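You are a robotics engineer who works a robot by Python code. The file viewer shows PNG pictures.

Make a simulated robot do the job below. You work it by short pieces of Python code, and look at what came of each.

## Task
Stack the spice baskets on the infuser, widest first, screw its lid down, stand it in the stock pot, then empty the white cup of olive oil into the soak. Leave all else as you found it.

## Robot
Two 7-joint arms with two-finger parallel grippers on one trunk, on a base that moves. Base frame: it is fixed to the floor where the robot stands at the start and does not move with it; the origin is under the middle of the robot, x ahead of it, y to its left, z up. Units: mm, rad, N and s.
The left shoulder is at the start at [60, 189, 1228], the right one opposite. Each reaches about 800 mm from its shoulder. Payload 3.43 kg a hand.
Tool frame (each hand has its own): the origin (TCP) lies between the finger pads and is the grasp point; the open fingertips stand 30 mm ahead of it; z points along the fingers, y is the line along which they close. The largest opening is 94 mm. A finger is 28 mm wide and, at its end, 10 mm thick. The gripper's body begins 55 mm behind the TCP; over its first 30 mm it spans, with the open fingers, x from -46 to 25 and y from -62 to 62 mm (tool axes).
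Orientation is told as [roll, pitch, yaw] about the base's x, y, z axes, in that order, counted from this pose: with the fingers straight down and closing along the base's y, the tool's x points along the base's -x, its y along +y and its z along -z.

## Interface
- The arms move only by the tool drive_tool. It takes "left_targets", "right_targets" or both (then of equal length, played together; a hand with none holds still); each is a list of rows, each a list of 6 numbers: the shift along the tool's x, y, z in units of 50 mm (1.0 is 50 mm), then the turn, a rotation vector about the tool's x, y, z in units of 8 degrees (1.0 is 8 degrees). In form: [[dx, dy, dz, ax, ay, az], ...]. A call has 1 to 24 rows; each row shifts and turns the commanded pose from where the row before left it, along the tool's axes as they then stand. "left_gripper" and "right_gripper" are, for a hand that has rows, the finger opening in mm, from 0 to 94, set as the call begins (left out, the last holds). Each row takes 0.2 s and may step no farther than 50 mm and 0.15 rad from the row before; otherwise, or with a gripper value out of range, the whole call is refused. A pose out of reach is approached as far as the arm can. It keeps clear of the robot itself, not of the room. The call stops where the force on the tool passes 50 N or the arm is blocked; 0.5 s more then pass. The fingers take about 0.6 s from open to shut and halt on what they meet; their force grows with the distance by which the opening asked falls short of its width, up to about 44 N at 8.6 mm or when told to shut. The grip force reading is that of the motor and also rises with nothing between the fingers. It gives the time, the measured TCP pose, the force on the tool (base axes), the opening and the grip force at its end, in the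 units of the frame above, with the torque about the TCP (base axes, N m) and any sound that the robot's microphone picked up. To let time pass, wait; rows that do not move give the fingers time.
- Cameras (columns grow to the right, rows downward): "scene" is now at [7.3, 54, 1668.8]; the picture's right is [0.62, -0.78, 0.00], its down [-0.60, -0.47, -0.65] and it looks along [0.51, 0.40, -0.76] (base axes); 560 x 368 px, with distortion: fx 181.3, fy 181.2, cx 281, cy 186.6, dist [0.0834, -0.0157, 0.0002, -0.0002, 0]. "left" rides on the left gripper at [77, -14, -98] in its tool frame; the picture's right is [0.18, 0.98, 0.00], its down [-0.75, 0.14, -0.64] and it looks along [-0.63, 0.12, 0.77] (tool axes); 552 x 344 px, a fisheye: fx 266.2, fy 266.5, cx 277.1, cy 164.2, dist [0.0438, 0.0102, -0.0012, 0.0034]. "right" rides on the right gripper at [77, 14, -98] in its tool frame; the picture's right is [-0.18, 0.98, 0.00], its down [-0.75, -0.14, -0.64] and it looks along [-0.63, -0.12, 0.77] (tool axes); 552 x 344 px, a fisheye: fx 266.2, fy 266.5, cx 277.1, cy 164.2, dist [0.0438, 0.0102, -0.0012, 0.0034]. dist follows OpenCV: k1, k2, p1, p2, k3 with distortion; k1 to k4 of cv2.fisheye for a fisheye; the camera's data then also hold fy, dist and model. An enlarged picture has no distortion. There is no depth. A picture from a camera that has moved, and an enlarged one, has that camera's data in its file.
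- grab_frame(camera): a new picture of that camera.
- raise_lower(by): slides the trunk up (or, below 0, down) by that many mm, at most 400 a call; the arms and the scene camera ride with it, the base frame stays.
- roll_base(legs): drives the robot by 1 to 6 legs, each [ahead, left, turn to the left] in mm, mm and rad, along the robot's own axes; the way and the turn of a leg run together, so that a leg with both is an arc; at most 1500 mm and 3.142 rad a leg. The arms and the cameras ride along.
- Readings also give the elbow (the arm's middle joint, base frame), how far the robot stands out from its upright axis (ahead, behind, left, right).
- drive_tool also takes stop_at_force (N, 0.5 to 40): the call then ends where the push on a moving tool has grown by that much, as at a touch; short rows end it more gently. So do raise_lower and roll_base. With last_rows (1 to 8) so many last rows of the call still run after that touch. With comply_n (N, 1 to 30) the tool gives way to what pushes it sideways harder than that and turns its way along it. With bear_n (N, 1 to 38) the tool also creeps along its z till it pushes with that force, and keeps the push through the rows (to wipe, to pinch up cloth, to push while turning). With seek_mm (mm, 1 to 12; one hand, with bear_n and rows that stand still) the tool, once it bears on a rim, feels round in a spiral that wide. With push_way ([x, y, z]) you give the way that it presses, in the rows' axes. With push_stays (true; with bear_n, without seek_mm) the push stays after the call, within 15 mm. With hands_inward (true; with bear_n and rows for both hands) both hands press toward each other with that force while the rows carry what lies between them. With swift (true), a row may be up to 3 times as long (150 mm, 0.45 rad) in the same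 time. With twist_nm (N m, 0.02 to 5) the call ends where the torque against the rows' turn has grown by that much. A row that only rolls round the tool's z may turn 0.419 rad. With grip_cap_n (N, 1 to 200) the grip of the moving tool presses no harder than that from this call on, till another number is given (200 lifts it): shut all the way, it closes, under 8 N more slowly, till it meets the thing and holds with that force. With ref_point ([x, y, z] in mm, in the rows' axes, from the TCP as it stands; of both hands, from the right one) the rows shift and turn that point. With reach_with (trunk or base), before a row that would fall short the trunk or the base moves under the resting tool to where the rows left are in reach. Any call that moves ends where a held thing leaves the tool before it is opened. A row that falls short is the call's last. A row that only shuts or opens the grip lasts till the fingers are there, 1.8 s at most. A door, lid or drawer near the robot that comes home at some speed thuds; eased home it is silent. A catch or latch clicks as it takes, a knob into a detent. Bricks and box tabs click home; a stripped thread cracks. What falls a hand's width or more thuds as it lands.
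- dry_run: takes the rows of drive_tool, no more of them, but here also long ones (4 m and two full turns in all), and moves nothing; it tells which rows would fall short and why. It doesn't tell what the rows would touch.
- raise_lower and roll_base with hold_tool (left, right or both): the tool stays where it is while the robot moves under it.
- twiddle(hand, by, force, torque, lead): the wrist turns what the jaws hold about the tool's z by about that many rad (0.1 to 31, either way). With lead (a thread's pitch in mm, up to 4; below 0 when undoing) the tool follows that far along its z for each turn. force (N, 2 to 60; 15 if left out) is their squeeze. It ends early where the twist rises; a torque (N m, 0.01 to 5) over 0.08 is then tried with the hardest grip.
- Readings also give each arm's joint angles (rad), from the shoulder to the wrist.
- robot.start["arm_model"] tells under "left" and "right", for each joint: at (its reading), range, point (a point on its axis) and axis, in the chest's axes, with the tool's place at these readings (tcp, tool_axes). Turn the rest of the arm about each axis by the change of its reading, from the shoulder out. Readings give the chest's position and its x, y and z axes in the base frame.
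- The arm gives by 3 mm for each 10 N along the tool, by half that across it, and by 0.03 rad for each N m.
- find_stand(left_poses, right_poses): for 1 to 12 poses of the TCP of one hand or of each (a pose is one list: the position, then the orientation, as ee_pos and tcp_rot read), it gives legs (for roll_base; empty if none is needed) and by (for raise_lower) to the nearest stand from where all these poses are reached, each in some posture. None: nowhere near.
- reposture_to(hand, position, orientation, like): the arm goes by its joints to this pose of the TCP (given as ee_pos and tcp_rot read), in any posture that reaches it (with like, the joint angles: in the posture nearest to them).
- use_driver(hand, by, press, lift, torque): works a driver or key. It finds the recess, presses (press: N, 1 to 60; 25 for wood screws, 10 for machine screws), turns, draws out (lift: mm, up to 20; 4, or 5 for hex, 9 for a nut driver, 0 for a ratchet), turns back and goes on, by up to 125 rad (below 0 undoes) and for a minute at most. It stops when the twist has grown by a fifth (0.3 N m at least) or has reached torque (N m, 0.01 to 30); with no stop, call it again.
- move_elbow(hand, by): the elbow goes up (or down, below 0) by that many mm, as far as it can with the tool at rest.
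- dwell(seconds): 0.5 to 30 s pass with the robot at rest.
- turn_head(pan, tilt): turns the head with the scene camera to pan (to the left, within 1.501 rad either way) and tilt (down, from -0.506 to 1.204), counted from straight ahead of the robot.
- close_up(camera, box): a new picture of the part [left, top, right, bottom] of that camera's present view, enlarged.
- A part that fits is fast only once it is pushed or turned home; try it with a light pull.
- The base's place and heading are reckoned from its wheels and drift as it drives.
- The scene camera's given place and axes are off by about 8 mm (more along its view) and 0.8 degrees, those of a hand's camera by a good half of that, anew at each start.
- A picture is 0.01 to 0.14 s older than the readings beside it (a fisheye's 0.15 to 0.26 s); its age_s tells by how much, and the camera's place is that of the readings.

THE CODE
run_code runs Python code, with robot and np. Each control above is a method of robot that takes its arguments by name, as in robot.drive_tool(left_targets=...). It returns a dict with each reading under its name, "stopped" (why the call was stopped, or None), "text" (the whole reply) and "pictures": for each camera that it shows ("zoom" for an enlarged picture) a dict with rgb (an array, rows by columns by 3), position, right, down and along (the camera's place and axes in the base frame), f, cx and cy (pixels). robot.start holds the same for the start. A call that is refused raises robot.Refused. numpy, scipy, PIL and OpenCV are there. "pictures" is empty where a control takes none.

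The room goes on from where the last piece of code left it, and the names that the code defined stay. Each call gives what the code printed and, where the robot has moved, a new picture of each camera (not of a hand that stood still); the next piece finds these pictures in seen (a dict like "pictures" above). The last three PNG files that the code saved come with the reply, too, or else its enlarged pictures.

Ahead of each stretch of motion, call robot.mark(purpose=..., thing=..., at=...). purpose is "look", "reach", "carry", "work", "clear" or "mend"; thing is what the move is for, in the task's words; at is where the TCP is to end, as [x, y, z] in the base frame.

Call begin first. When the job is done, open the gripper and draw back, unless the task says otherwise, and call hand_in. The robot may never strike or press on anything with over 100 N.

Request:
begin()

```text
The code runs in /workdir/runs/start0.
t: 0.0
left_ee_pos: [356.1, 387.9, 1133.7]
left_tcp_rot: [-0.002, 0.0, 0.0]
left_ft_force: [-0.5, -1.4, -0.4]
left_torque: [-0.01, -0.01, -0.03]
left_width: 93.5
left_gripper_force: 0.0
left_joint angles: [0.592, 0.222, 0.264, 1.871, 0.0, 0.785, -0.592]
left_elbow: [175.2, 268.1, 1506.4]
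right_ee_pos: [285.7, 28.3, 1200.9]
right_tcp_rot: [0.0, 0.002, 0.001]
right_ft_force: [-0.2, -0.5, -0.2]
right_torque: [-0.02, -0.01, 0.02]
right_width: 94.1
right_gripper_force: 0.0
right_joint angles: [-0.764, 0.042, 0.147, 2.002, 0.0, 0.951, 0.764]
right_elbow: [113.3, -141.1, 1535.0]
trunk travel left (down, up): [-800.0, 190.0]
robot x, y, heading: [2.2, 1.5, 0.001]
stands out: [410.0, 230.0, 450.0, 280.0]
chest position: [1.9, 1.4, 1227.6]
chest axes: [[1.0, 0.0, -0.0008], [0.0, 1.0, -0.001], [0.0008, 0.001, 1.0]]
head pan, tilt: [0.67, 0.866]
at 0 s; pictures: scene, right, left
```

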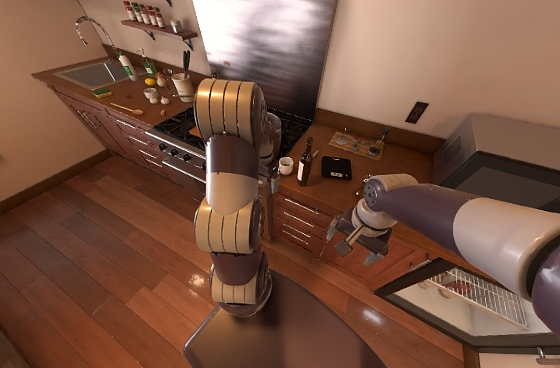

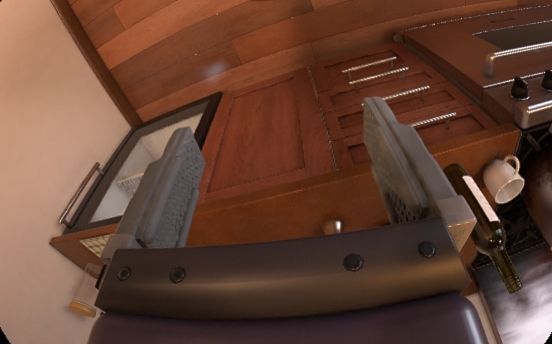

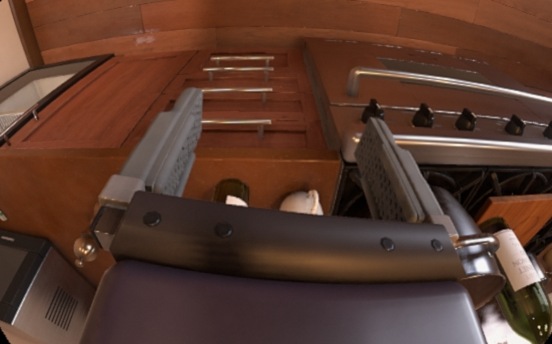

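```python
from PIL import Image
import json
print(robot.start.keys())
print({k:v for k,v in robot.start['pictures']['scene'].items() if k!='rgb'})
print(robot.start['arm_model'])
def save(p,name,s=1):
    im=Image.fromarray(p['rgb'] if isinstance(p,dict) else p)
    if s!=1: im=im.resize((int(im.width*s),int(im.height*s)),Image.LANCZOS)
    im.save(name)
r=robot.close_up(camera='scene',box=[240,100,420,220])
z1=r['pictures']['zoom']; save(z1,'a.png')
print(z1['rgb'].shape,{k:v for k,v in z1.items() if k!='rgb'})
r=robot.close_up(camera='scene',box=[315,115,405,175])
z2=r['pictures']['zoom']; save(z2,'b.png')
save(robot.start['pictures']['scene'],'c.png',2)
```

```text
dict_keys(['stopped', 'text', 't', 'left_ee_pos', 'left_tcp_rot', 'left_ft_force', 'left_torque', 'left_width', 'left_gripper_force', 'left_joint angles', 'left_elbow', 'right_ee_pos', 'right_tcp_rot', 'right_ft_force', 'right_torque', 'right_width', 'right_gripper_force', 'right_joint angles', 'right_elbow', 'trunk travel left (down, up)', 'robot x, y, heading', 'stands out', 'chest position', 'chest axes', 'head pan, tilt', 'pictures', 'arm_model'])
{'position': array([   7.3,   54. , 1668.8]), 'right': array([ 6.215e-01, -7.834e-01,  3.000e-04]), 'down': array([-0.5972, -0.474 , -0.647 ]), 'along': array([ 0.5071,  0.4019, -0.7625]), 'f': 181.3, 'cx': 281.0, 'cy': 186.6, 'fy': 181.2, 'dist': array([ 0.0834, -0.0157,  0.0002, -0.0002,  0.    ]), 'model': 'radial', 'age_s': 0.032}
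{'left': {'at': [0.59132, 0.22201, 0.26302, 1.87134, 0.0, 0.78505, -0.59132], 'range': [[-2.25147, 2.25147], [-0.31416, 2.70526], [-0.45379, 1.65806], [0.03491, 2.56563], [-2.86234, 2.86234], [-2.00713, 0.95993], [-3.00197, 3.00197]], 'point': [[59.1, 187.7, -99.4], [59.0, 187.6, 0.6], [87.9, 206.9, 155.6], [174.7, 265.1, 280.0], [245.9, 313.0, 243.4], [354.0, 385.6, 113.4], [354.0, 385.7, 43.4]], 'axis': [[-0.0008, -0.001, 1.0], [-0.5575, 0.8302, 0.0004], [-0.5575, 0.8302, 0.0004], [-0.5575, 0.8302, 0.0004], [-0.5875, -0.3948, 0.7064], [-0.5575, 0.8302, 0.0004], [-0.0008, -0.0011, 1.0]], 'slides': [False, False, False, False, False, False, False], 'tcp': [354.1, 385.8, -91.6], 'tool_axes': [[-1.0, 0.0, -0.0008], [0.0, 1.0, 0.0011], [0.0008, 0.0011, -1.0]]}, 'right': {'at': [-0.76498, 0.04224, 0.14661, 2.00119, 0.0, 0.95155, 0.7648], 'range': [[-2.25147, 2.25147], [-0.31416, 2.70526], [-0.45379, 1.65806], [0.03491, 2.56563], [-2.86234, 2.86234], [-2.00713, 0.95993], [-3.00197, 3.00197]], 'point': [[59.1, -190.0, -99.7], [59.0, -190.1, 0.3], [63.7, -185.6, 158.9], [109.7, -141.5, 308.4], [175.1, -78.8, 286.5], [283.2, 25.1, 179.9], [283.3, 25.1, 109.9]], 'axis': [[0.0008, 0.001, -1.0], [-0.6925, 0.7215, 0.0002], [-0.6925, 0.7215, 0.0002], [-0.6925, 0.7215, 0.0002], [0.5879, 0.5645, -0.5794], [-0.6925, 0.7215, 0.0002], [0.0007, 0.001, -1.0]], 'slides': [False, False, False, False, False, False, False], 'tcp': [283.4, 25.3, -25.1], 'tool_axes': [[-1.0, -0.0001, -0.0007], [-0.0001, 1.0, 0.001], [0.0007, 0.001, -1.0]]}}
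(369, 560, 3) {'position': array([   7.3,   54. , 1668.8]), 'right': array([ 6.215e-01, -7.834e-01,  3.000e-04]), 'down': array([-0.5972, -0.474 , -0.647 ]), 'along': array([ 0.5071,  0.4019, -0.7625]), 'f': 566.7, 'cx': 135.0, 'cy': 265.3, 'age_s': 0.032}
at 0 s; pictures: a.png, b.png, c.png
```

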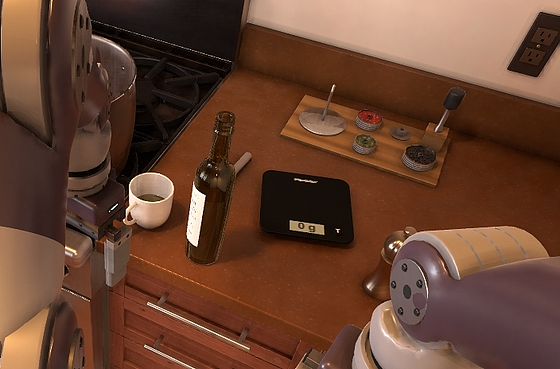

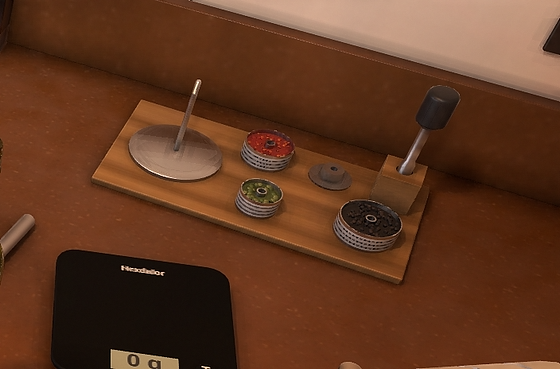

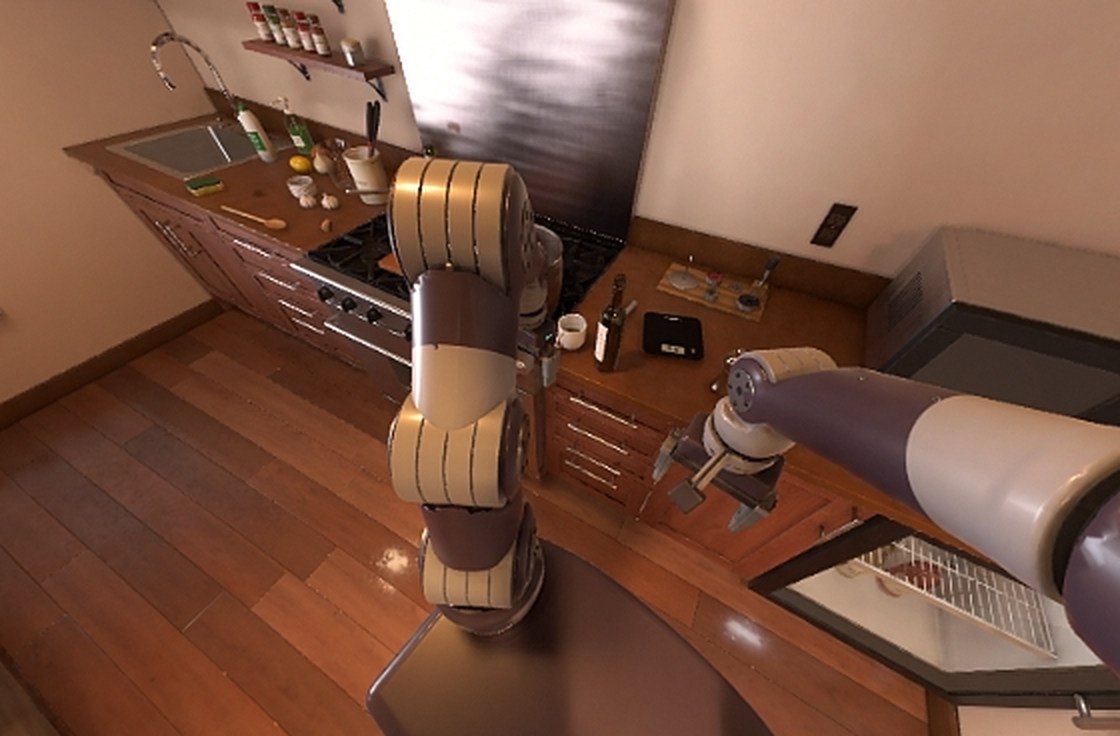

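```python
Z={}
def zoom(cam,box,name,s=1.5):
    r=robot.close_up(camera=cam,box=box); z=r['pictures']['zoom']; Z[name]=z; save(z,name+'.png',s); return z
zoom('scene',[328,120,364,152],'a',2)
zoom('scene',[354,122,392,162],'b',2)
zoom('scene',[255,108,335,192],'c',2)
for k in Z: print(k,Z[k]['rgb'].shape,Z[k]['f'],Z[k]['cx'],Z[k]['cy'])
```

```text
a (369, 560, 3) 2117.3 -466.2 766.4
b (369, 560, 3) 1701.2 -561.8 593.7
c (369, 560, 3) 807.8 218.2 345.0
at 0 s; pictures: a.png, b.png, c.png
```

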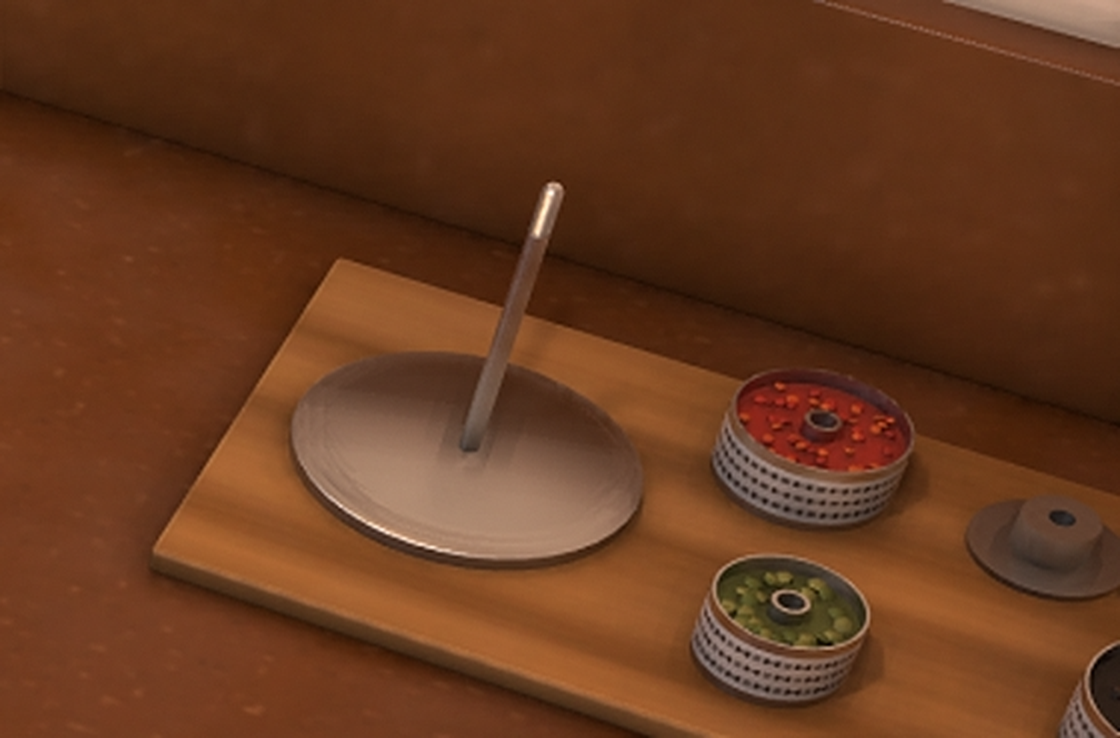

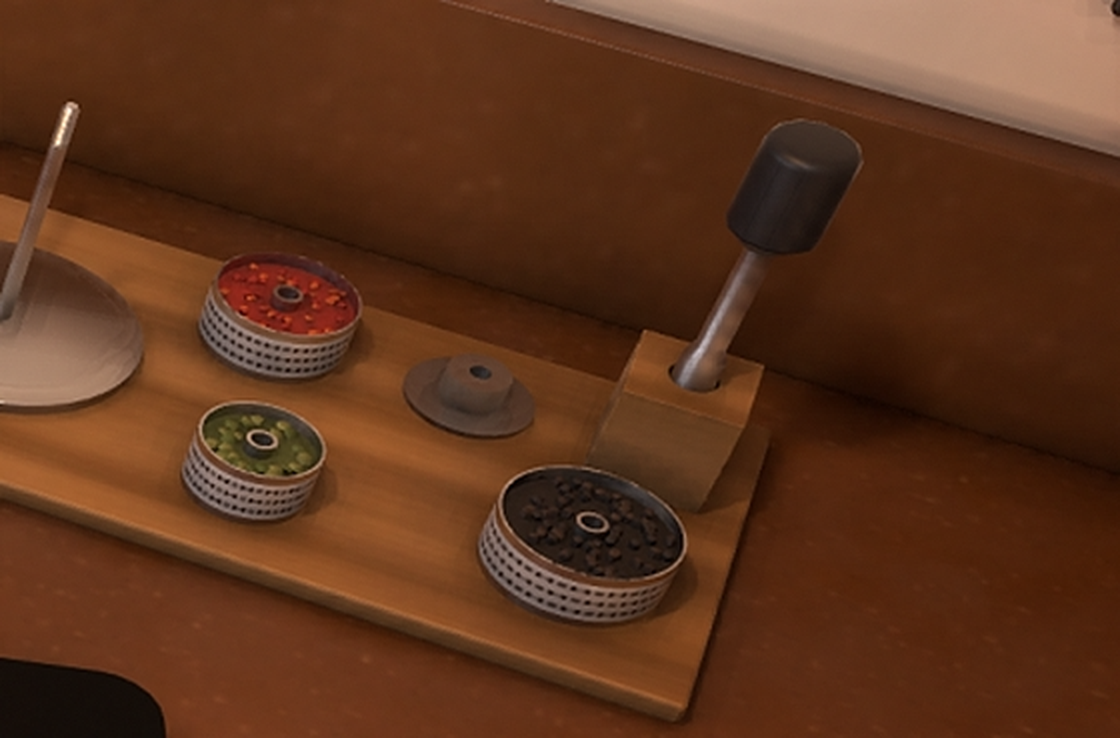

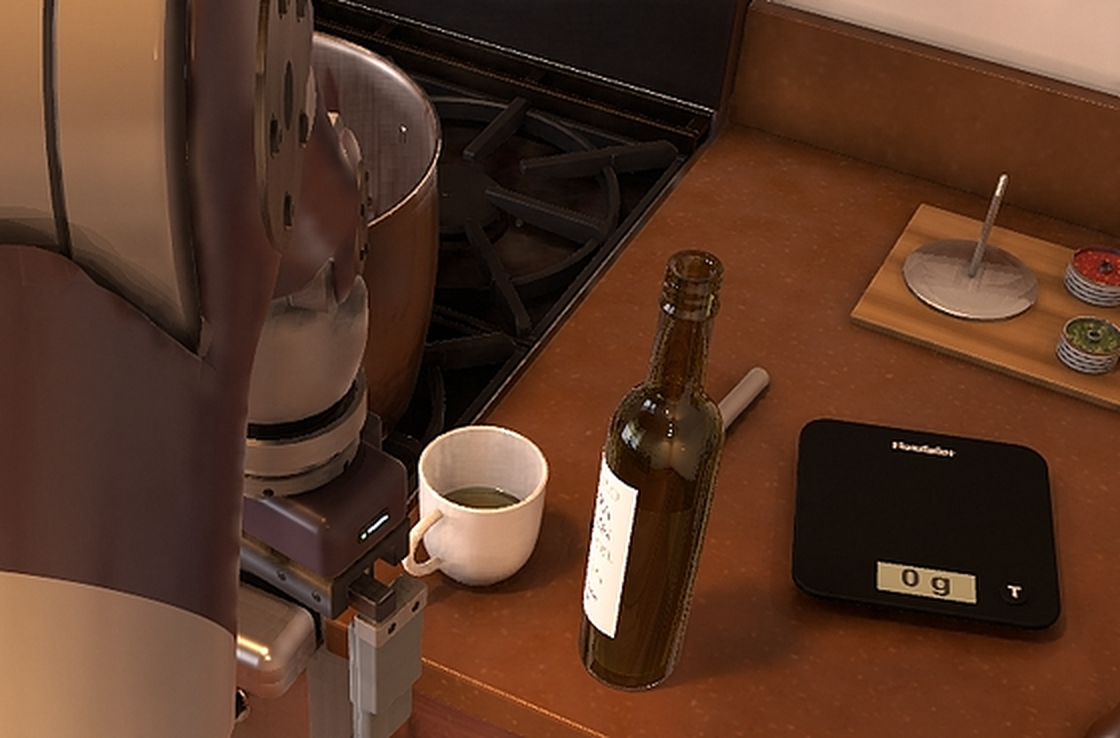

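```python
import cv2
from scipy.spatial.transform import Rotation as Rot
np.set_printoptions(precision=1,suppress=True,linewidth=160)
def ray(p,u,v):
    f=p['f']; fy=p.get('fy',f)
    K=np.array([[f,0,p['cx']],[0,fy,p['cy']],[0,0,1.]])
    m=p.get('model')
    if m is None: x,y=(u-p['cx'])/f,(v-p['cy'])/fy
    elif m=='radial': x,y=cv2.undistortPoints(np.array([[[u,v]]],float),K,np.array(p['dist'],float))[0,0]
    else: x,y=cv2.fisheye.undistortPoints(np.array([[[u,v]]],float),K,np.array(p['dist'],float)[:4])[0,0]
    d=x*np.array(p['right'])+y*np.array(p['down'])+np.array(p['along'])
    return np.array(p['position'],float),d/np.linalg.norm(d)
def proj(p,X):
    X=np.atleast_2d(X).astype(float)-p['position']
    c=np.stack([X@p['right'],X@p['down'],X@p['along']],1)
    f=p['f']; fy=p.get('fy',f); m=p.get('model')
    K=np.array([[f,0,p['cx']],[0,fy,p['cy']],[0,0,1.]])
    if m is None: o=np.stack([p['cx']+f*c[:,0]/c[:,2],p['cy']+fy*c[:,1]/c[:,2]],1)
    elif m=='radial': o=cv2.projectPoints(c,np.zeros(3),np.zeros(3),K,np.array(p['dist'],float))[0][:,0]
    else: o=cv2.fisheye.projectPoints(c[:,None],np.zeros(3),np.zeros(3),K,np.array(p['dist'],float)[:4])[0][:,0]
    return o
def onz(p,u,v,z):
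    o,d=ray(p,u,v); return o+d*(z-o[2])/d[2]
def tri(*rays):
    A=np.zeros((3,3));b=np.zeros(3)
    for o,d in rays:
        M=np.eye(3)-np.outer(d,d);A+=M;b+=M@o
    X=np.linalg.solve(A,b)
    return X,[round(float(np.linalg.norm(np.cross(X-o,d))),1) for o,d in rays]
def S(u,v,s=2): return (u+0.5)/s-0.5,(v+0.5)/s-0.5
zoom('right',[420,120,552,310],'r',2)
zoom('left',[400,160,552,344],'l',2)
zoom('right',[280,190,400,260],'r2',2)
print(robot.start['pictures']['right']['model'])
```

```text
fisheye
at 0 s; pictures: r.png, l.png, r2.png
```

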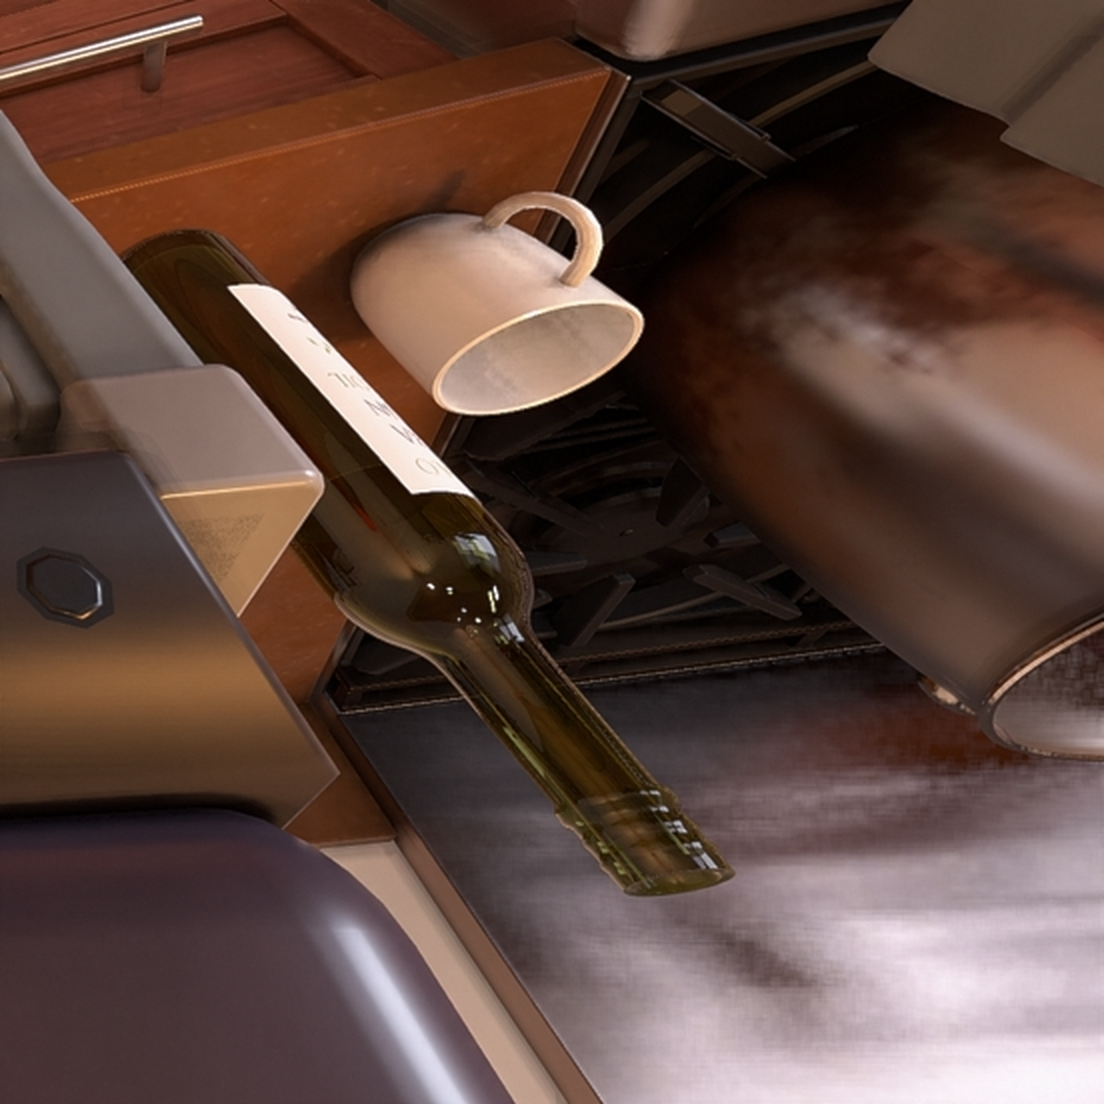

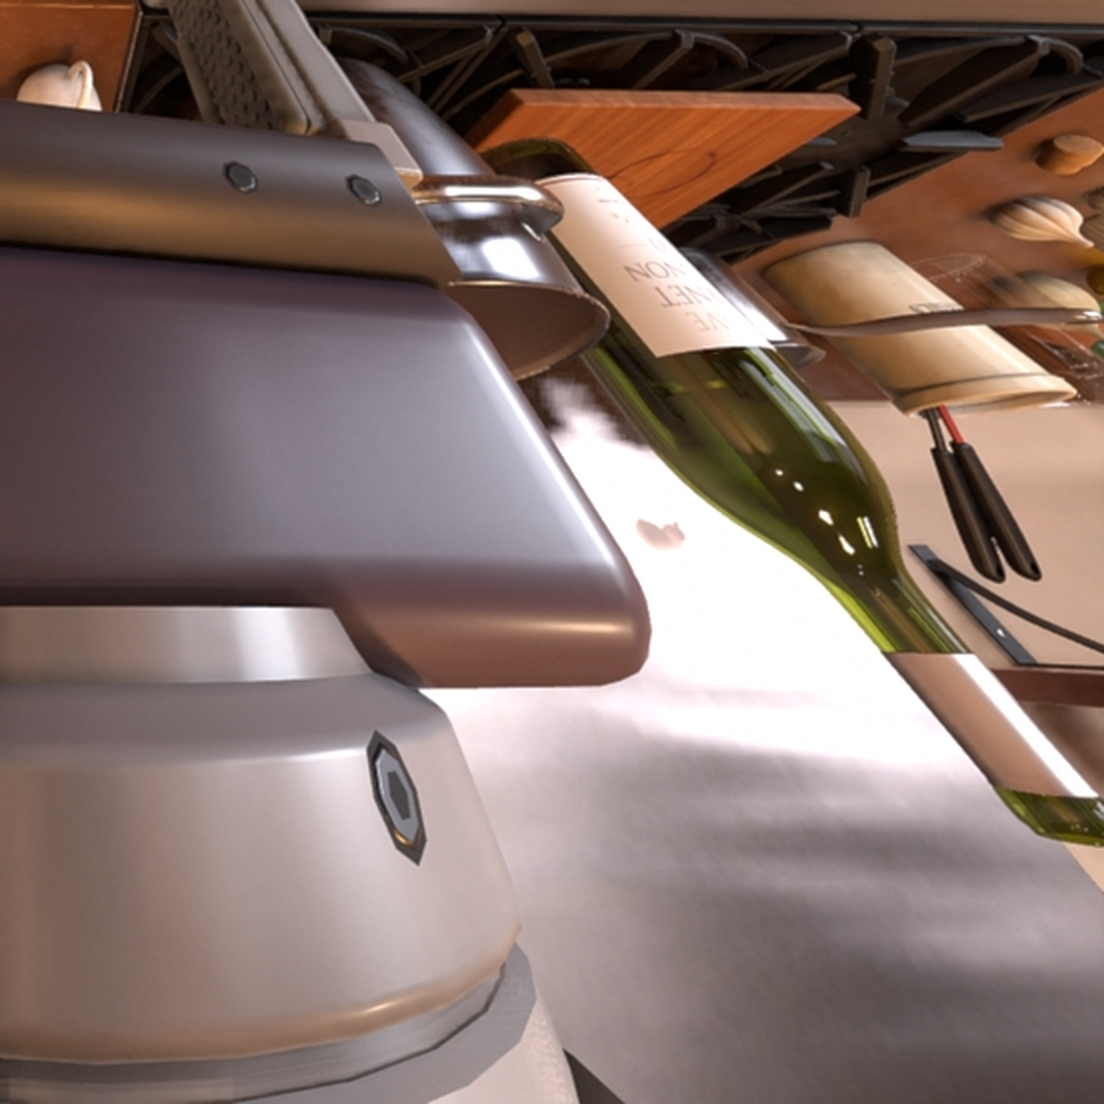

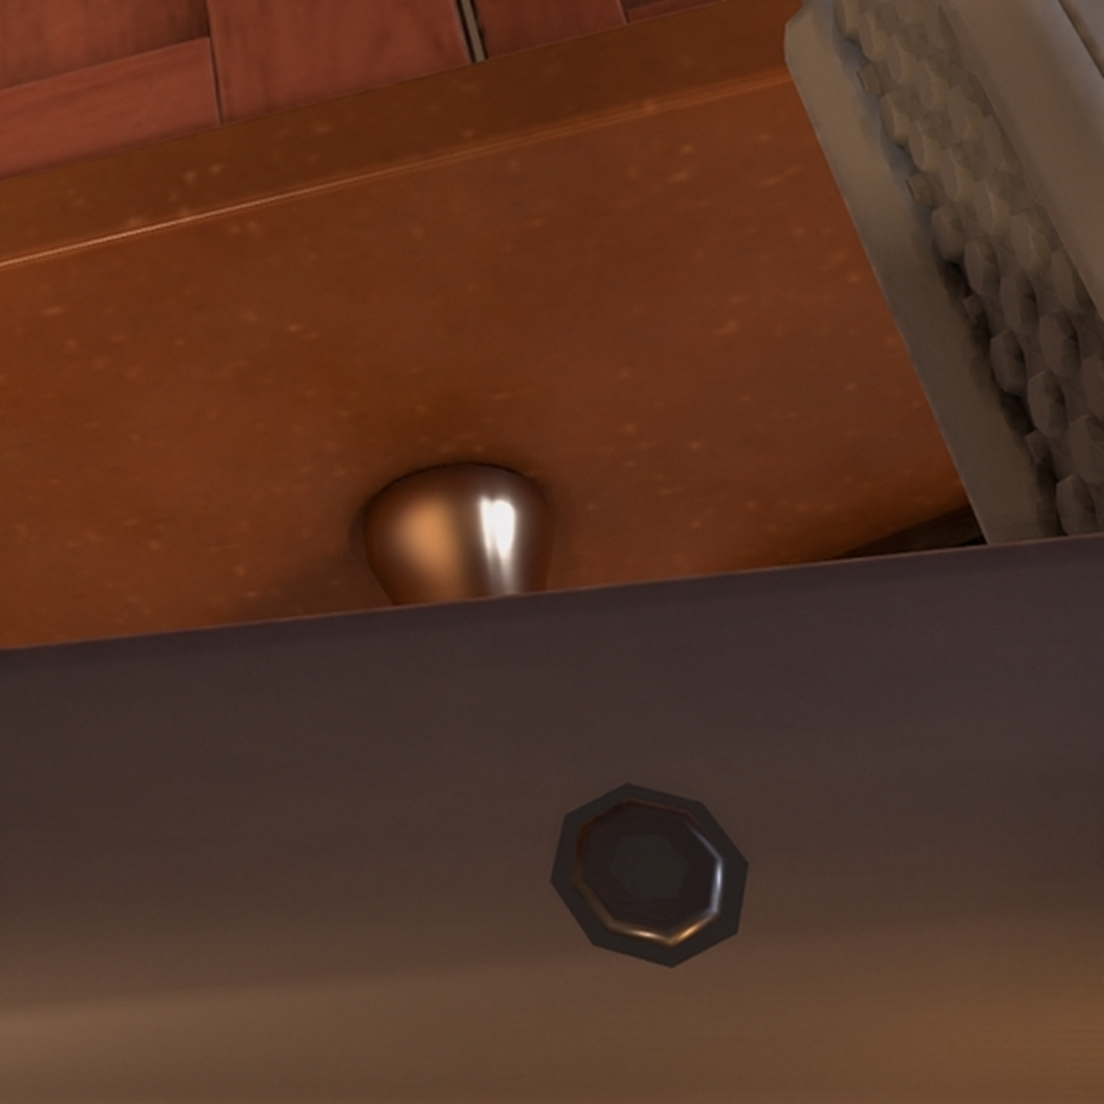

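```python
print({k:v for k,v in Z['r'].items() if k!='rgb'})
cup,e=tri(ray(Z['c'],*S(483,468)),ray(Z['r'],*S(538,357)));print('cup rim',cup,e)
bt,e=tri(ray(Z['c'],*S(694,266)),ray(Z['r'],*S(679,882)));print('bottle top',bt,e)
# counter/stove corner at backsplash
c1,e=tri(ray(Z['c'],*S(728,121)),ray(Z['r'],*S(300,705)));print('corner',c1,e)
for z in (860,880,900,920):
    print(z,'bottle base',onz(Z['c'],*S(626,662),z),'front edge',onz(Z['c'],*S(500,692),z),onz(Z['r'],*S(75,200),z),onz(Z['r'],*S(610,70),z))
```

```text
{'position': array([ 207.7,   41.3, 1301.4]), 'right': array([ 0.2,  1. , -0. ]), 'down': array([ 0.8, -0.1,  0.6]), 'along': array([ 0.6, -0.1, -0.8]), 'f': 483.5, 'cx': -277.6, 'cy': 116.9, 'age_s': 0.217}
cup rim [651.3 516.3 966. ] [9.1, 9.1]
bottle top [ 628.7  372.1 1193.3] [8.7, 8.7]
corner [1232.7  665.6  890.6] [18.7, 18.7]
860 bottle base [643.1 397.1 860. ] front edge [569.9 447.1 860. ] [611.8 335.2 860. ] [571.4 588.9 860. ]
880 bottle base [627.4 388.6 880. ] front edge [556.  437.4 880. ] [593.5 321.9 880. ] [555.  564.1 880. ]
900 bottle base [611.6 380.1 900. ] front edge [542.1 427.6 900. ] [575.2 308.6 900. ] [538.5 539.3 900. ]
920 bottle base [595.9 371.6 920. ] front edge [528.2 417.9 920. ] [556.9 295.3 920. ] [522.  514.5 920. ]
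at 0 s; pictures: none, as the robot has not moved
```

```python
zc=890
a,b,c=Z['a'],Z['b'],Z['c']
def dia(p,l,r,z): return np.linalg.norm(onz(p,*S(*l),z)-onz(p,*S(*r),z))
print('base',onz(a,*S(468,450),zc+18),dia(a,(291,425),(642,488),zc+18))
P=onz(a,*S(468,450),zc+18)
for h in range(60,140,10): print(h,(proj(a,P+[0,0,h])[0]+.5)*2)
print('red',onz(a,*S(822,420),zc+36),dia(a,(731,400),(913,442),zc+36))
print('green',onz(a,*S(790,601),zc+36),dia(a,(712,585),(869,620),zc+36))
print('black',onz(b,*S(591,521),zc+36),dia(b,(498,500),(686,547),zc+36))
print('lid',onz(b,*S(479,372),zc+26),dia(b,(402,383),(536,412),zc+14))
print('block',onz(b,*S(697,375),zc+60))
print('board',[onz(a,*S(*q),zc+12) for q in [(153,550),(338,259)]],[onz(b,*S(*q),zc+12) for q in [(683,708),(768,426)]])
print('scale',[onz(c,*S(*q),zc+15) for q in [(800,420),(1045,450),(1060,625),(792,590)]])
print('rod',onz(c,*S(762,376),zc+8),onz(c,*S(722,420),zc+8))
print('cup',dia(c,(419,460),(548,475),968),onz(c,*S(483,468),968))
print('pot rim',[ (z,onz(c,*S(441,130),z),onz(Z['r'],*S(990,730),z)) for z in (1100,1130,1160,1190)])
sc=robot.start['pictures']['scene']
print('mill',onz(z1,378,290,zc),onz(z1,398,240,zc+130))
print('micro',onz(sc,433,180,zc),onz(sc,472,150,zc+300))
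print('backsplash',onz(a,*S(0,95),zc),onz(b,*S(1119,470),zc))
```

```text
base [1110.3  390.7  908. ] 103.67059446037871
60 [520.9 276.6]
70 [530.  246.3]
80 [539.2 215.6]
90 [548.5 184.6]
100 [557.9 153.1]
110 [567.4 121.3]
120 [577.1  89. ]
130 [586.9  56.4]
red [1163.   307.4  926. ] 52.63054174644713
green [1075.2  278.9  926. ] 43.259826094156736
black [1102.8  171.   926. ] 61.717969224528055
lid [1176.4  235.9  916. ] 47.26596411777613
block [1169.   167.6  950. ]
board [array([1015.6,  443.9,  902. ]), array([1186.7,  472.2,  902. ])] [array([1059.9,  114.4,  902. ]), array([1232.1,  144.2,  902. ])]
scale [array([879.3, 410.4, 905. ]), array([959. , 257.7, 905. ]), array([807.3, 177.4, 905. ]), array([727.4, 328.1, 905. ])]
rod [913.6 461.5 898. ] [851.9 458.2 898. ]
cup 84.08463150200558 [639.1 516.9 968. ]
pot rim [(1100, array([ 764.1,  650.6, 1100. ]), array([ 807.1,  673.2, 1100. ])), (1130, array([ 724.2,  619.2, 1130. ]), array([ 717.8,  579.1, 1130. ])), (1160, array([ 684.3,  587.7, 1160. ]), array([ 628.6,  484.9, 1160. ])), (1190, array([ 644.4,  556.2, 1190. ]), array([ 539.3,  390.8, 1190. ]))]
mill [743.7  98.6 890. ] [ 734.6  106.6 1020. ]
micro [1087.4 -166.1  890. ] [ 930.6 -156.7 1190. ]
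backsplash [1222.4  614.4  890. ] [1304.9   36.2  890. ]
at 0 s; pictures: none, as the robot has not moved
```

```python
def fs(**k):
    try:
        r=robot.find_stand(**k); print(r['text'])
    except Exception as e: print('ERR',e)
fs(right_poses=[[1110,390,1030,0,0,0.15],[1103,171,945,0,0,0.15],[1176,236,940,0,0,0.15],[1163,307,940,0,0,0.15]])
fs(right_poses=[[1110,390,1030,0,0,0.15]])
fs(right_poses=[[1110,390,1030,0,-0.5,0.15],[1103,171,945,0,-0.5,0.15],[1176,236,940,0,-0.5,0.15],[1163,307,940,0,-0.5,0.15]])
fs(right_poses=[[1110,390,1030,0,-0.8,0.15],[1103,171,945,0,-0.8,0.15],[1176,236,940,0,-0.8,0.15],[1163,307,940,0,-0.8,0.15]])
zoom('scene',[150,230,420,368],'base',2)
```

```text
legs: None
by: None
legs: None
by: None
legs: [[375.0, 0.0, 0.0], [0.0, 0.0, 1.571]]
by: -100.0
legs: [[375.0, 0.0, 0.0], [0.0, 0.0, 1.571]]
by: -100.0
at 0 s; pictures: scene, base.png
```

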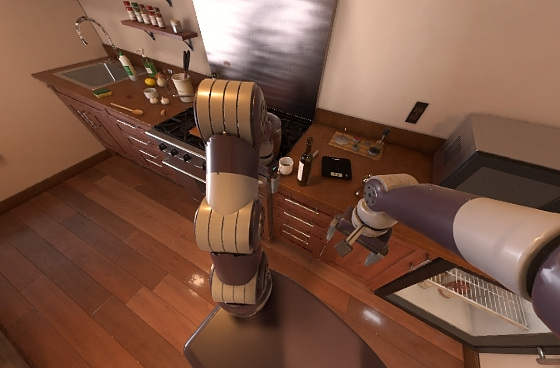

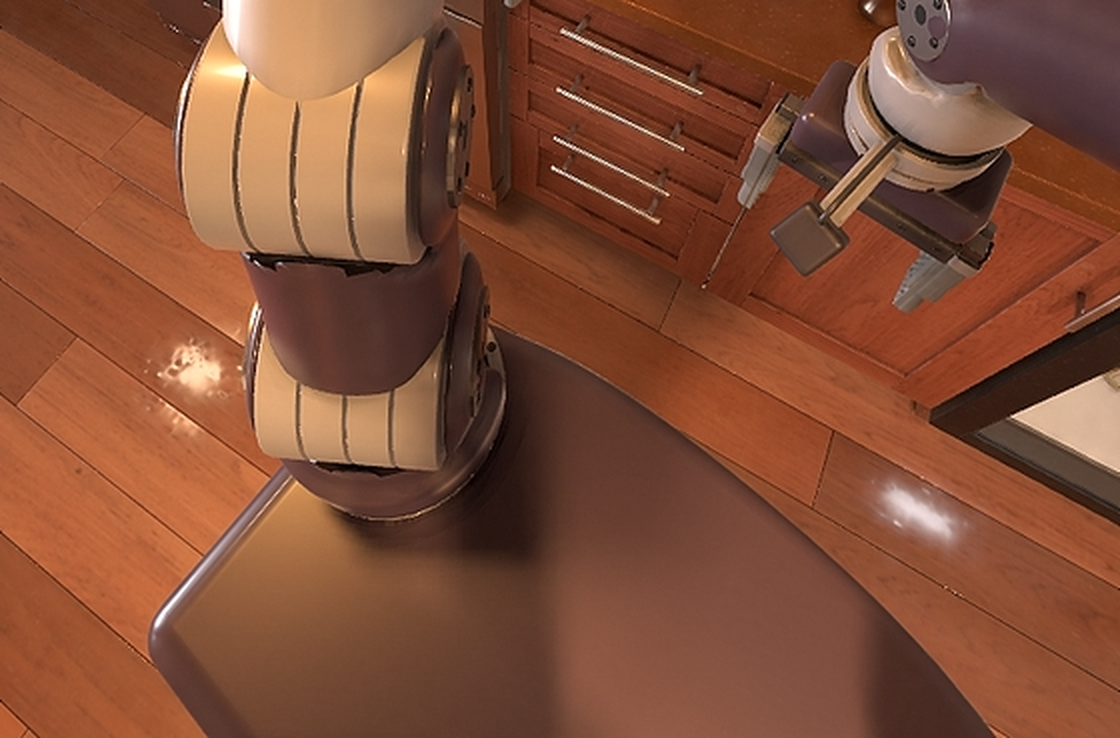

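```python
from scipy.optimize import least_squares
lsd=cv2.createLineSegmentDetector()
def segs(p,minlen=40):
    g=cv2.cvtColor(p['rgb'],cv2.COLOR_RGB2GRAY)
    g=np.clip(255*(g/255.)**0.6,0,255).astype(np.uint8)
    L=lsd.detect(g)[0]
    out=[]
    if L is None: return out
    for x1,y1,x2,y2 in L.reshape(-1,4):
        l=np.hypot(x2-x1,y2-y1)
        if l<minlen: continue
        d1=ray(p,x1,y1)[1];d2=ray(p,x2,y2)[1]
        n=np.cross(d1,d2);ang=np.linalg.norm(n)
        out.append((n/ang,ang,l,(d1+d2)/2))
    return out
def manh(SS,yaw0,verbose=True):
    N=np.array([s[0] for s in SS]);W=np.array([min(s[1],0.25) for s in SS])
    x=np.array([0,0,yaw0])
    for th in (0.03,0.02,0.012,0.007,0.005):
        M=Rot.from_rotvec(x).as_matrix()
        D=np.abs(N@M);k=D.argmin(1);ok=D.min(1)<th
        f=lambda x:(np.einsum('ij,ji->i',N[ok],Rot.from_rotvec(x).as_matrix()[:,k[ok]]))*W[ok]
        s=least_squares(f,x,loss='soft_l1',f_scale=th*0.03);x=s.x
    if verbose: print('rot deg',np.round(np.degrees(x),2).tolist(),'n',[int((ok&(k==i)).sum()) for i in range(3)])
    return x
SS=[]
for bx in [[0,20,200,150],[150,0,350,130],[330,0,530,130],[0,140,200,270],[240,110,440,240],[360,100,560,230],[0,235,200,368],[250,190,450,320],[360,235,560,368]]:
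    z=robot.close_up(camera='scene',box=bx)['pictures']['zoom']; SS+=segs(z)
xs=manh(SS,0.15)
for cam,bxs in (('right',[[60,0,260,170],[200,0,400,170],[330,0,530,170],[20,100,220,270],[380,100,552,300]]),('left',[[20,0,220,170],[180,0,380,170],[330,0,530,170]])):
    S2=[]
    for bx in bxs:
        z=robot.close_up(camera=cam,box=bx)['pictures']['zoom']; S2+=segs(z)
    globals()['x'+cam]=manh(S2,0.15)
save(z,'t.png')
```

```text
rot deg [1.32, 0.58, 9.76] n [48, 171, 62]
rot deg [0.1, 0.24, 9.03] n [34, 134, 85]
rot deg [-0.05, 0.06, 9.48] n [21, 99, 46]
at 0 s; pictures: t.png
```

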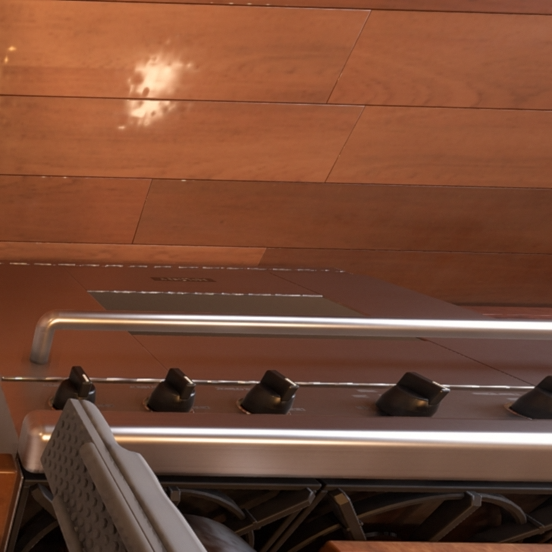

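```python
YAW=np.radians(9.3)
Rtrue=Rot.from_euler('z',YAW).as_matrix()
def camR(p): return np.stack([p['right'],p['down'],p['along']],1).astype(float)
CC={}; CT={}
for cam,x in (('scene',xs),('right',xright),('left',xleft)):
    R0=camR(robot.start['pictures'][cam]); C=Rtrue@Rot.from_rotvec(x).as_matrix().T
    CC[cam]=R0.T@C@R0; CT[cam]=np.zeros(3)
    print(cam,np.round(np.degrees(Rot.from_matrix(CC[cam]).as_rotvec()),2).tolist())
def cor(p,cam):
    q=dict(p);R0=camR(p);R=R0@CC[cam]
    q['right'],q['down'],q['along']=R[:,0],R[:,1],R[:,2]; q['position']=np.array(p['position'])+R0@CT[cam]
    return q
a,b,c=[cor(Z[k],'scene') for k in 'abc']; rr=cor(Z['r'],'right'); ll=cor(Z['l'],'left')
print('cup rim',*tri(ray(c,*S(483,468)),ray(rr,*S(538,357))))
print('bottle top',*tri(ray(c,*S(694,266)),ray(rr,*S(679,882))))
print('corner',*tri(ray(c,*S(728,121)),ray(rr,*S(300,705))))
print('corner top',*tri(ray(c,*S(752,5)),ray(rr,*S(392,842))))
n=Rtrue[:,0];t=Rtrue[:,1]
def NT(X): return np.array([X@n,X@t,X[2]])
for z in (860,880,900,920):
    print(z,'front',NT(onz(c,*S(500,692),z)),NT(onz(rr,*S(75,200),z)),NT(onz(rr,*S(610,70),z)),'back',NT(onz(a,*S(0,95),z)),NT(onz(b,*S(1119,470),z)),'base',NT(onz(a,*S(468,450),z+18)))
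bb=cor(Z['base'],'scene')
print('toe',NT(onz(bb,*S(680,280),0)),NT(onz(bb,*S(900,385),0)))
lp=cor(robot.start['pictures']['left'],'left')
for z in (860,880,900,920): print(z,NT(onz(lp,250,158,z)),NT(onz(lp,340,160,z)))
```

```text
scene [-0.25, 1.38, -0.57]
right [-0.26, 0.14, -0.23]
left [-0.06, -0.08, 0.17]
cup rim [622.7 476.7 996.7] [0.0, 0.0]
bottle top [ 618.1  356.2 1201.1] [0.1, 0.1]
corner [1196.3  630.8  914.8] [2.8, 2.8]
corner top [1184.1  623.2 1026.5] [1.6, 1.6]
860 front [642.4 324.2 860. ] [660.  233.7 860. ] [659.4 490.8 860. ] back [1369.2  393.6  860. ] [1375.9 -219.3  860. ] base [1221.3  185.   878. ]
880 front [626.9 317.5 880. ] [639.7 223.5 880. ] [639.1 468.8 880. ] back [1335.7  385.1  880. ] [1342.3 -212.5  880. ] base [1190.8  181.6  898. ]
900 front [611.4 310.8 900. ] [619.3 213.2 900. ] [618.8 446.9 900. ] back [1302.3  376.7  900. ] [1308.7 -205.8  900. ] base [1160.3  178.3  918. ]
920 front [596.  304.1 920. ] [599.  202.9 920. ] [598.5 425.  920. ] back [1268.8  368.2  920. ] [1275.  -199.1  920. ] base [1129.8  174.9  938. ]
toe [680.7  41.4   0. ] [ 702.5 -414.     0. ]
860 [631.3 280.7 860. ] [632.3 443.9 860. ]
880 [615.3 283.  880. ] [616.2 437.5 880. ]
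900 [599.2 285.3 900. ] [600.2 431.  900. ]
920 [583.2 287.6 920. ] [584.1 424.5 920. ]
at 0 s; pictures: none, as the robot has not moved
```

```python
zc=915
def rep(nm,X,*o): print(nm,X,'NT',NT(X),*[round(float(q),1) for q in o])
P=onz(a,*S(468,450),zc+18);rep('base',P,dia(a,(291,425),(642,488),zc+18))
for h in range(70,110,10): print(h,(proj(a,P+[0,0,h])[0]+.5)*2)
rep('red',onz(a,*S(822,420),zc+36),dia(a,(731,400),(913,442),zc+36))
rep('green',onz(a,*S(790,601),zc+36),dia(a,(712,585),(869,620),zc+36))
rep('black',onz(b,*S(591,521),zc+36),dia(b,(498,500),(686,547),zc+36))
rep('lid',onz(b,*S(479,372),zc+26),dia(b,(402,383),(536,412),zc+14))
rep('block',onz(b,*S(697,375),zc+60))
for q in [(153,550),(338,259)]: rep('board',onz(a,*S(*q),zc+12))
for q in [(683,708),(768,426)]: rep('board',onz(b,*S(*q),zc+12))
for q in [(800,420),(1045,450),(1060,625),(792,590)]: rep('scale',onz(c,*S(*q),zc+15))
rep('rod',onz(c,*S(762,376),zc+8))
rep('cup',onz(c,*S(483,468),997),dia(c,(419,460),(548,475),997))
rep('bottle',bt:=tri(ray(c,*S(694,266)),ray(rr,*S(679,882)))[0])
z1c=cor(z1,'scene');scc=cor(sc,'scene')
rep('mill',onz(z1c,378,290,zc));rep('milltop',onz(z1c,398,240,zc+130))
rep('micro',onz(scc,433,180,zc));rep('micro top',onz(scc,472,150,zc+300))
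for z in (1100,1130,1160): print(z,NT(onz(c,*S(441,130),z)),NT(onz(rr,*S(990,730),z)),NT(onz(ll,*S(608,320),z)))
AM=robot.start['arm_model']
def fk(hand,q):
    m=AM[hand];R=np.eye(3);T=np.zeros(3);pts=[]
    for i in range(7):
        p=np.array(m['point'][i]);ax=np.array(m['axis'][i]);ax=ax/np.linalg.norm(ax)
        pts.append(R@p+T)
        Ri=Rot.from_rotvec(ax*(q[i]-m['at'][i])).as_matrix()
        T=T+R@(p-Ri@p);R=R@Ri
    return R@np.array(m['tcp'])+T,R@np.array(m['tool_axes']).T,np.array(pts)
m=AM['right'];best=0
for q3 in np.linspace(-.45,.5,20):
    for q4 in np.linspace(.035,.5,10):
        _,_,pts=fk('right',[0,1.5,q3,q4,0,0,0]);d=np.linalg.norm(pts[5]-pts[1])
        if d>best:best=d;bq=(q3,q4)
print(best,bq)
```

```text
base [1094.1  357.3  933. ] NT [1137.4  175.8  933. ] 101.4
70 [538.4 241.8]
80 [548.8 210.4]
90 [559.3 178.6]
100 [570.  146.3]
red [1147.7  276.6  951. ] NT [1177.4   87.5  951. ] 51.6
green [1061.1  249.4  951. ] NT [1087.5   74.6  951. ] 42.4
black [1091.1  144.1  951. ] NT [1100.1  -34.1  951. ] 60.9
lid [1163.4  206.8  941. ] NT [1181.5   16.1  941. ] 46.6
block [1156.4  140.9  975. ] NT [1164.   -47.9  975. ]
board [999.5 408.6 927. ] NT [1052.4  241.7  927. ]
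board [1168.2  435.6  927. ] NT [1223.2  241.1  927. ]
board [1050.7   88.5  927. ] NT [1051.2  -82.4  927. ]
board [1222.3  116.5  927. ] NT [1225.   -82.5  927. ]
scale [865.6 376.8 930. ] NT [915.1 231.9 930. ]
scale [947.1 228.9 930. ] NT [971.6  72.9 930. ]
scale [798.3 151.8 930. ] NT [812.3  20.8 930. ]
scale [717.4 298.1 930. ] NT [756.2 178.2 930. ]
rod [898.8 425.8 923. ] NT [955.8 274.9 923. ]
cup [622.4 476.5 997. ] NT [691.3 369.6 997. ] 80.1
bottle [ 618.1  356.2 1201.1] NT [ 667.6  251.6 1201.1]
mill [737.1  75.1 915. ] NT [739.5 -45.  915. ]
milltop [ 723.    85.6 1045. ] NT [ 727.3  -32.3 1045. ]
micro [1085.  -189.6  915. ] NT [1040.1 -362.4  915. ]
micro top [ 916.4 -170.  1215. ] NT [ 876.8 -315.8 1215. ]
1100 [ 861.8  495.1 1100. ] [ 909.6  541.2 1100. ] [ 708.2  735.8 1100. ]
1130 [ 817.2  471.8 1130. ] [ 805.6  461.7 1130. ] [ 622.6  641.6 1130. ]
1160 [ 772.6  448.4 1160. ] [ 701.7  382.1 1160. ] [ 537.   547.3 1160. ]
593.9403314234338 (np.float64(-0.20000000000000004), np.float64(0.345))
at 0 s; pictures: none, as the robot has not moved
```

```python
def XY(nn,tt,z): return n*nn+t*tt+np.array([0,0,z])
def probe(hand,poses):
    r=robot.find_stand(**{hand+'_poses':[list(map(float,p)) for p in poses]})
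    legs=r['legs']
    if legs is None: return None
    x=np.array(r.get('robot x, y, heading',[2.2,1.5,0.001]),float)
    for l in legs:
        c_,s_=np.cos(x[2]),np.sin(x[2]); x=x+[c_*l[0]-s_*l[1],s_*l[0]+c_*l[1],l[2]]
    return legs,r['by'],NT(np.array([x[0],x[1],0]))[:2].round().tolist(),round(np.degrees(x[2]-YAW))
for nn in (900,950,1000,1030,1060,1090,1110,1137):
    print(nn,probe('right',[[*XY(nn,176,1030),0,0,YAW]]))
for nn in (950,1000,1060):
    print('both',nn,robot.find_stand(left_poses=[[*map(float,XY(nn,250,1030)),0,0,YAW]],right_poses=[[*map(float,XY(nn,-130,1030)),0,0,YAW]])['text'])
for th in (0.15,0.25,0.35,0.5,0.7):
    print(th,probe('right',[[*XY(1137,176,1040),0,-th,YAW],[*XY(1181,16,950),0,-th,YAW],[*XY(1177,87,950),0,-th,YAW],[*XY(1100,-34,950),0,-th,YAW]]))
zoom('right',[130,0,400,30],'rb',1.5)
```

```text
900 ([[300.0, 300.0, 0.0], [0.0, 0.0, 0.262]], 0.0, [347.0, 249.0], 6)
950 ([[300.0, 75.0, 0.0], [0.0, 0.0, 1.571]], 0.0, [311.0, 27.0], 81)
1000 ([[300.0, 225.0, 0.0], [0.0, 0.0, 1.571]], 0.0, [335.0, 175.0], 81)
1030 ([[300.0, 225.0, 0.0], [0.0, 0.0, 1.571]], 0.0, [335.0, 175.0], 81)
1060 ([[300.0, 225.0, 0.0], [0.0, 0.0, 1.571]], 0.0, [335.0, 175.0], 81)
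1090 None
1110 None
1137 None
both 950 legs: None
by: None
both 1000 legs: None
by: None
both 1060 legs: None
by: None
0.15 None
0.25 None
0.35 ([[375.0, 0.0, 0.0], [0.0, 0.0, 1.571]], 0.0, [373.0, -59.0], 81)
0.5 ([[375.0, 0.0, 0.0], [0.0, 0.0, 1.571]], -100.0, [373.0, -59.0], 81)
0.7 ([[375.0, 0.0, 0.0], [0.0, 0.0, 1.571]], -100.0, [373.0, -59.0], 81)
at 0 s; pictures: scene, rb.png
```

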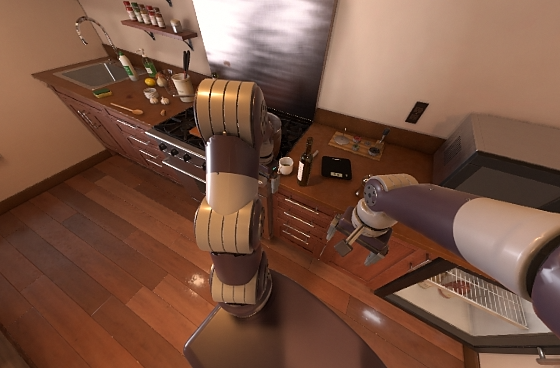

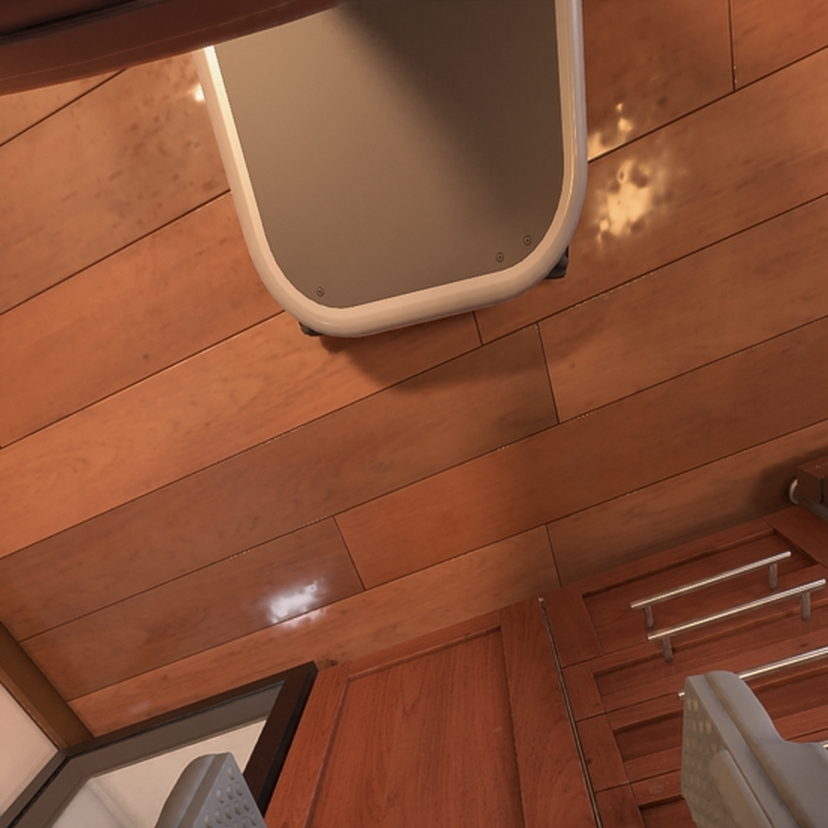

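```python
rb=cor(Z['rb'],'right')
for z in (100,200,300):
    print(z,[onz(rb,*S(*q,1.5),z)[:2].round().tolist() for q in [(197,60),(240,220),(280,300),(335,336),(400,327),(500,298),(560,255),(586,180),(583,10)]])
print('wheels',[onz(rb,*S(*q,1.5),40)[:2].round().tolist() for q in [(308,332),(560,275)]])
print('cab foot',[NT(onz(rb,*S(*q,1.5),0)).round().tolist() for q in [(330,665),(541,597),(790,506)]],'stove foot',NT(onz(rb,*S(793,490,1.5),10)))
for nm,q1,q2 in [('h4 right',(660,222),(632,606)),('h4 left',(553,167),(788,554)),('h3 right',(668,195),(650,638)),('h3 left',(555,138),(823,582)),('h2 right',(684,148),(681,695))]:
    X,e=tri(ray(bb,*S(*q1)),ray(rb,*S(*q2,1.5)));print(nm,NT(X),e)
zoom('right',[130,0,552,200],'r3',2)
zoom('left',[150,0,552,200],'l3',2)
zoom('scene',[130,100,300,260],'s3',2)
```

```text
100 [[-50.0, -228.0], [89.0, -232.0], [175.0, -208.0], [227.0, -144.0], [234.0, -50.0], [228.0, 94.0], [198.0, 180.0], [133.0, 218.0], [-6.0, 222.0]]
200 [[-29.0, -206.0], [99.0, -209.0], [178.0, -187.0], [226.0, -129.0], [232.0, -43.0], [226.0, 90.0], [199.0, 168.0], [139.0, 203.0], [11.0, 207.0]]
300 [[-7.0, -183.0], [109.0, -186.0], [181.0, -166.0], [224.0, -113.0], [230.0, -35.0], [225.0, 85.0], [200.0, 157.0], [145.0, 189.0], [29.0, 192.0]]
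wheels [[217.0, -192.0], [219.0, 185.0]]
cab foot [[685.0, -447.0, 0.0], [696.0, 3.0, 0.0], [688.0, 463.0, 0.0]] stove foot [659.6 464.8  10. ]
h4 right [569.4 108.4 463. ] [3.2, 3.2]
h4 left [591.2 312.7 414.2] [2.6, 2.6]
h3 right [566.3 109.  568.8] [3.7, 3.7]
h3 left [587.6 310.8 526. ] [3.0, 3.0]
h2 right [563.4 108.2 716.4] [1.3, 1.3]
at 0 s; pictures: r3.png, l3.png, s3.png
```

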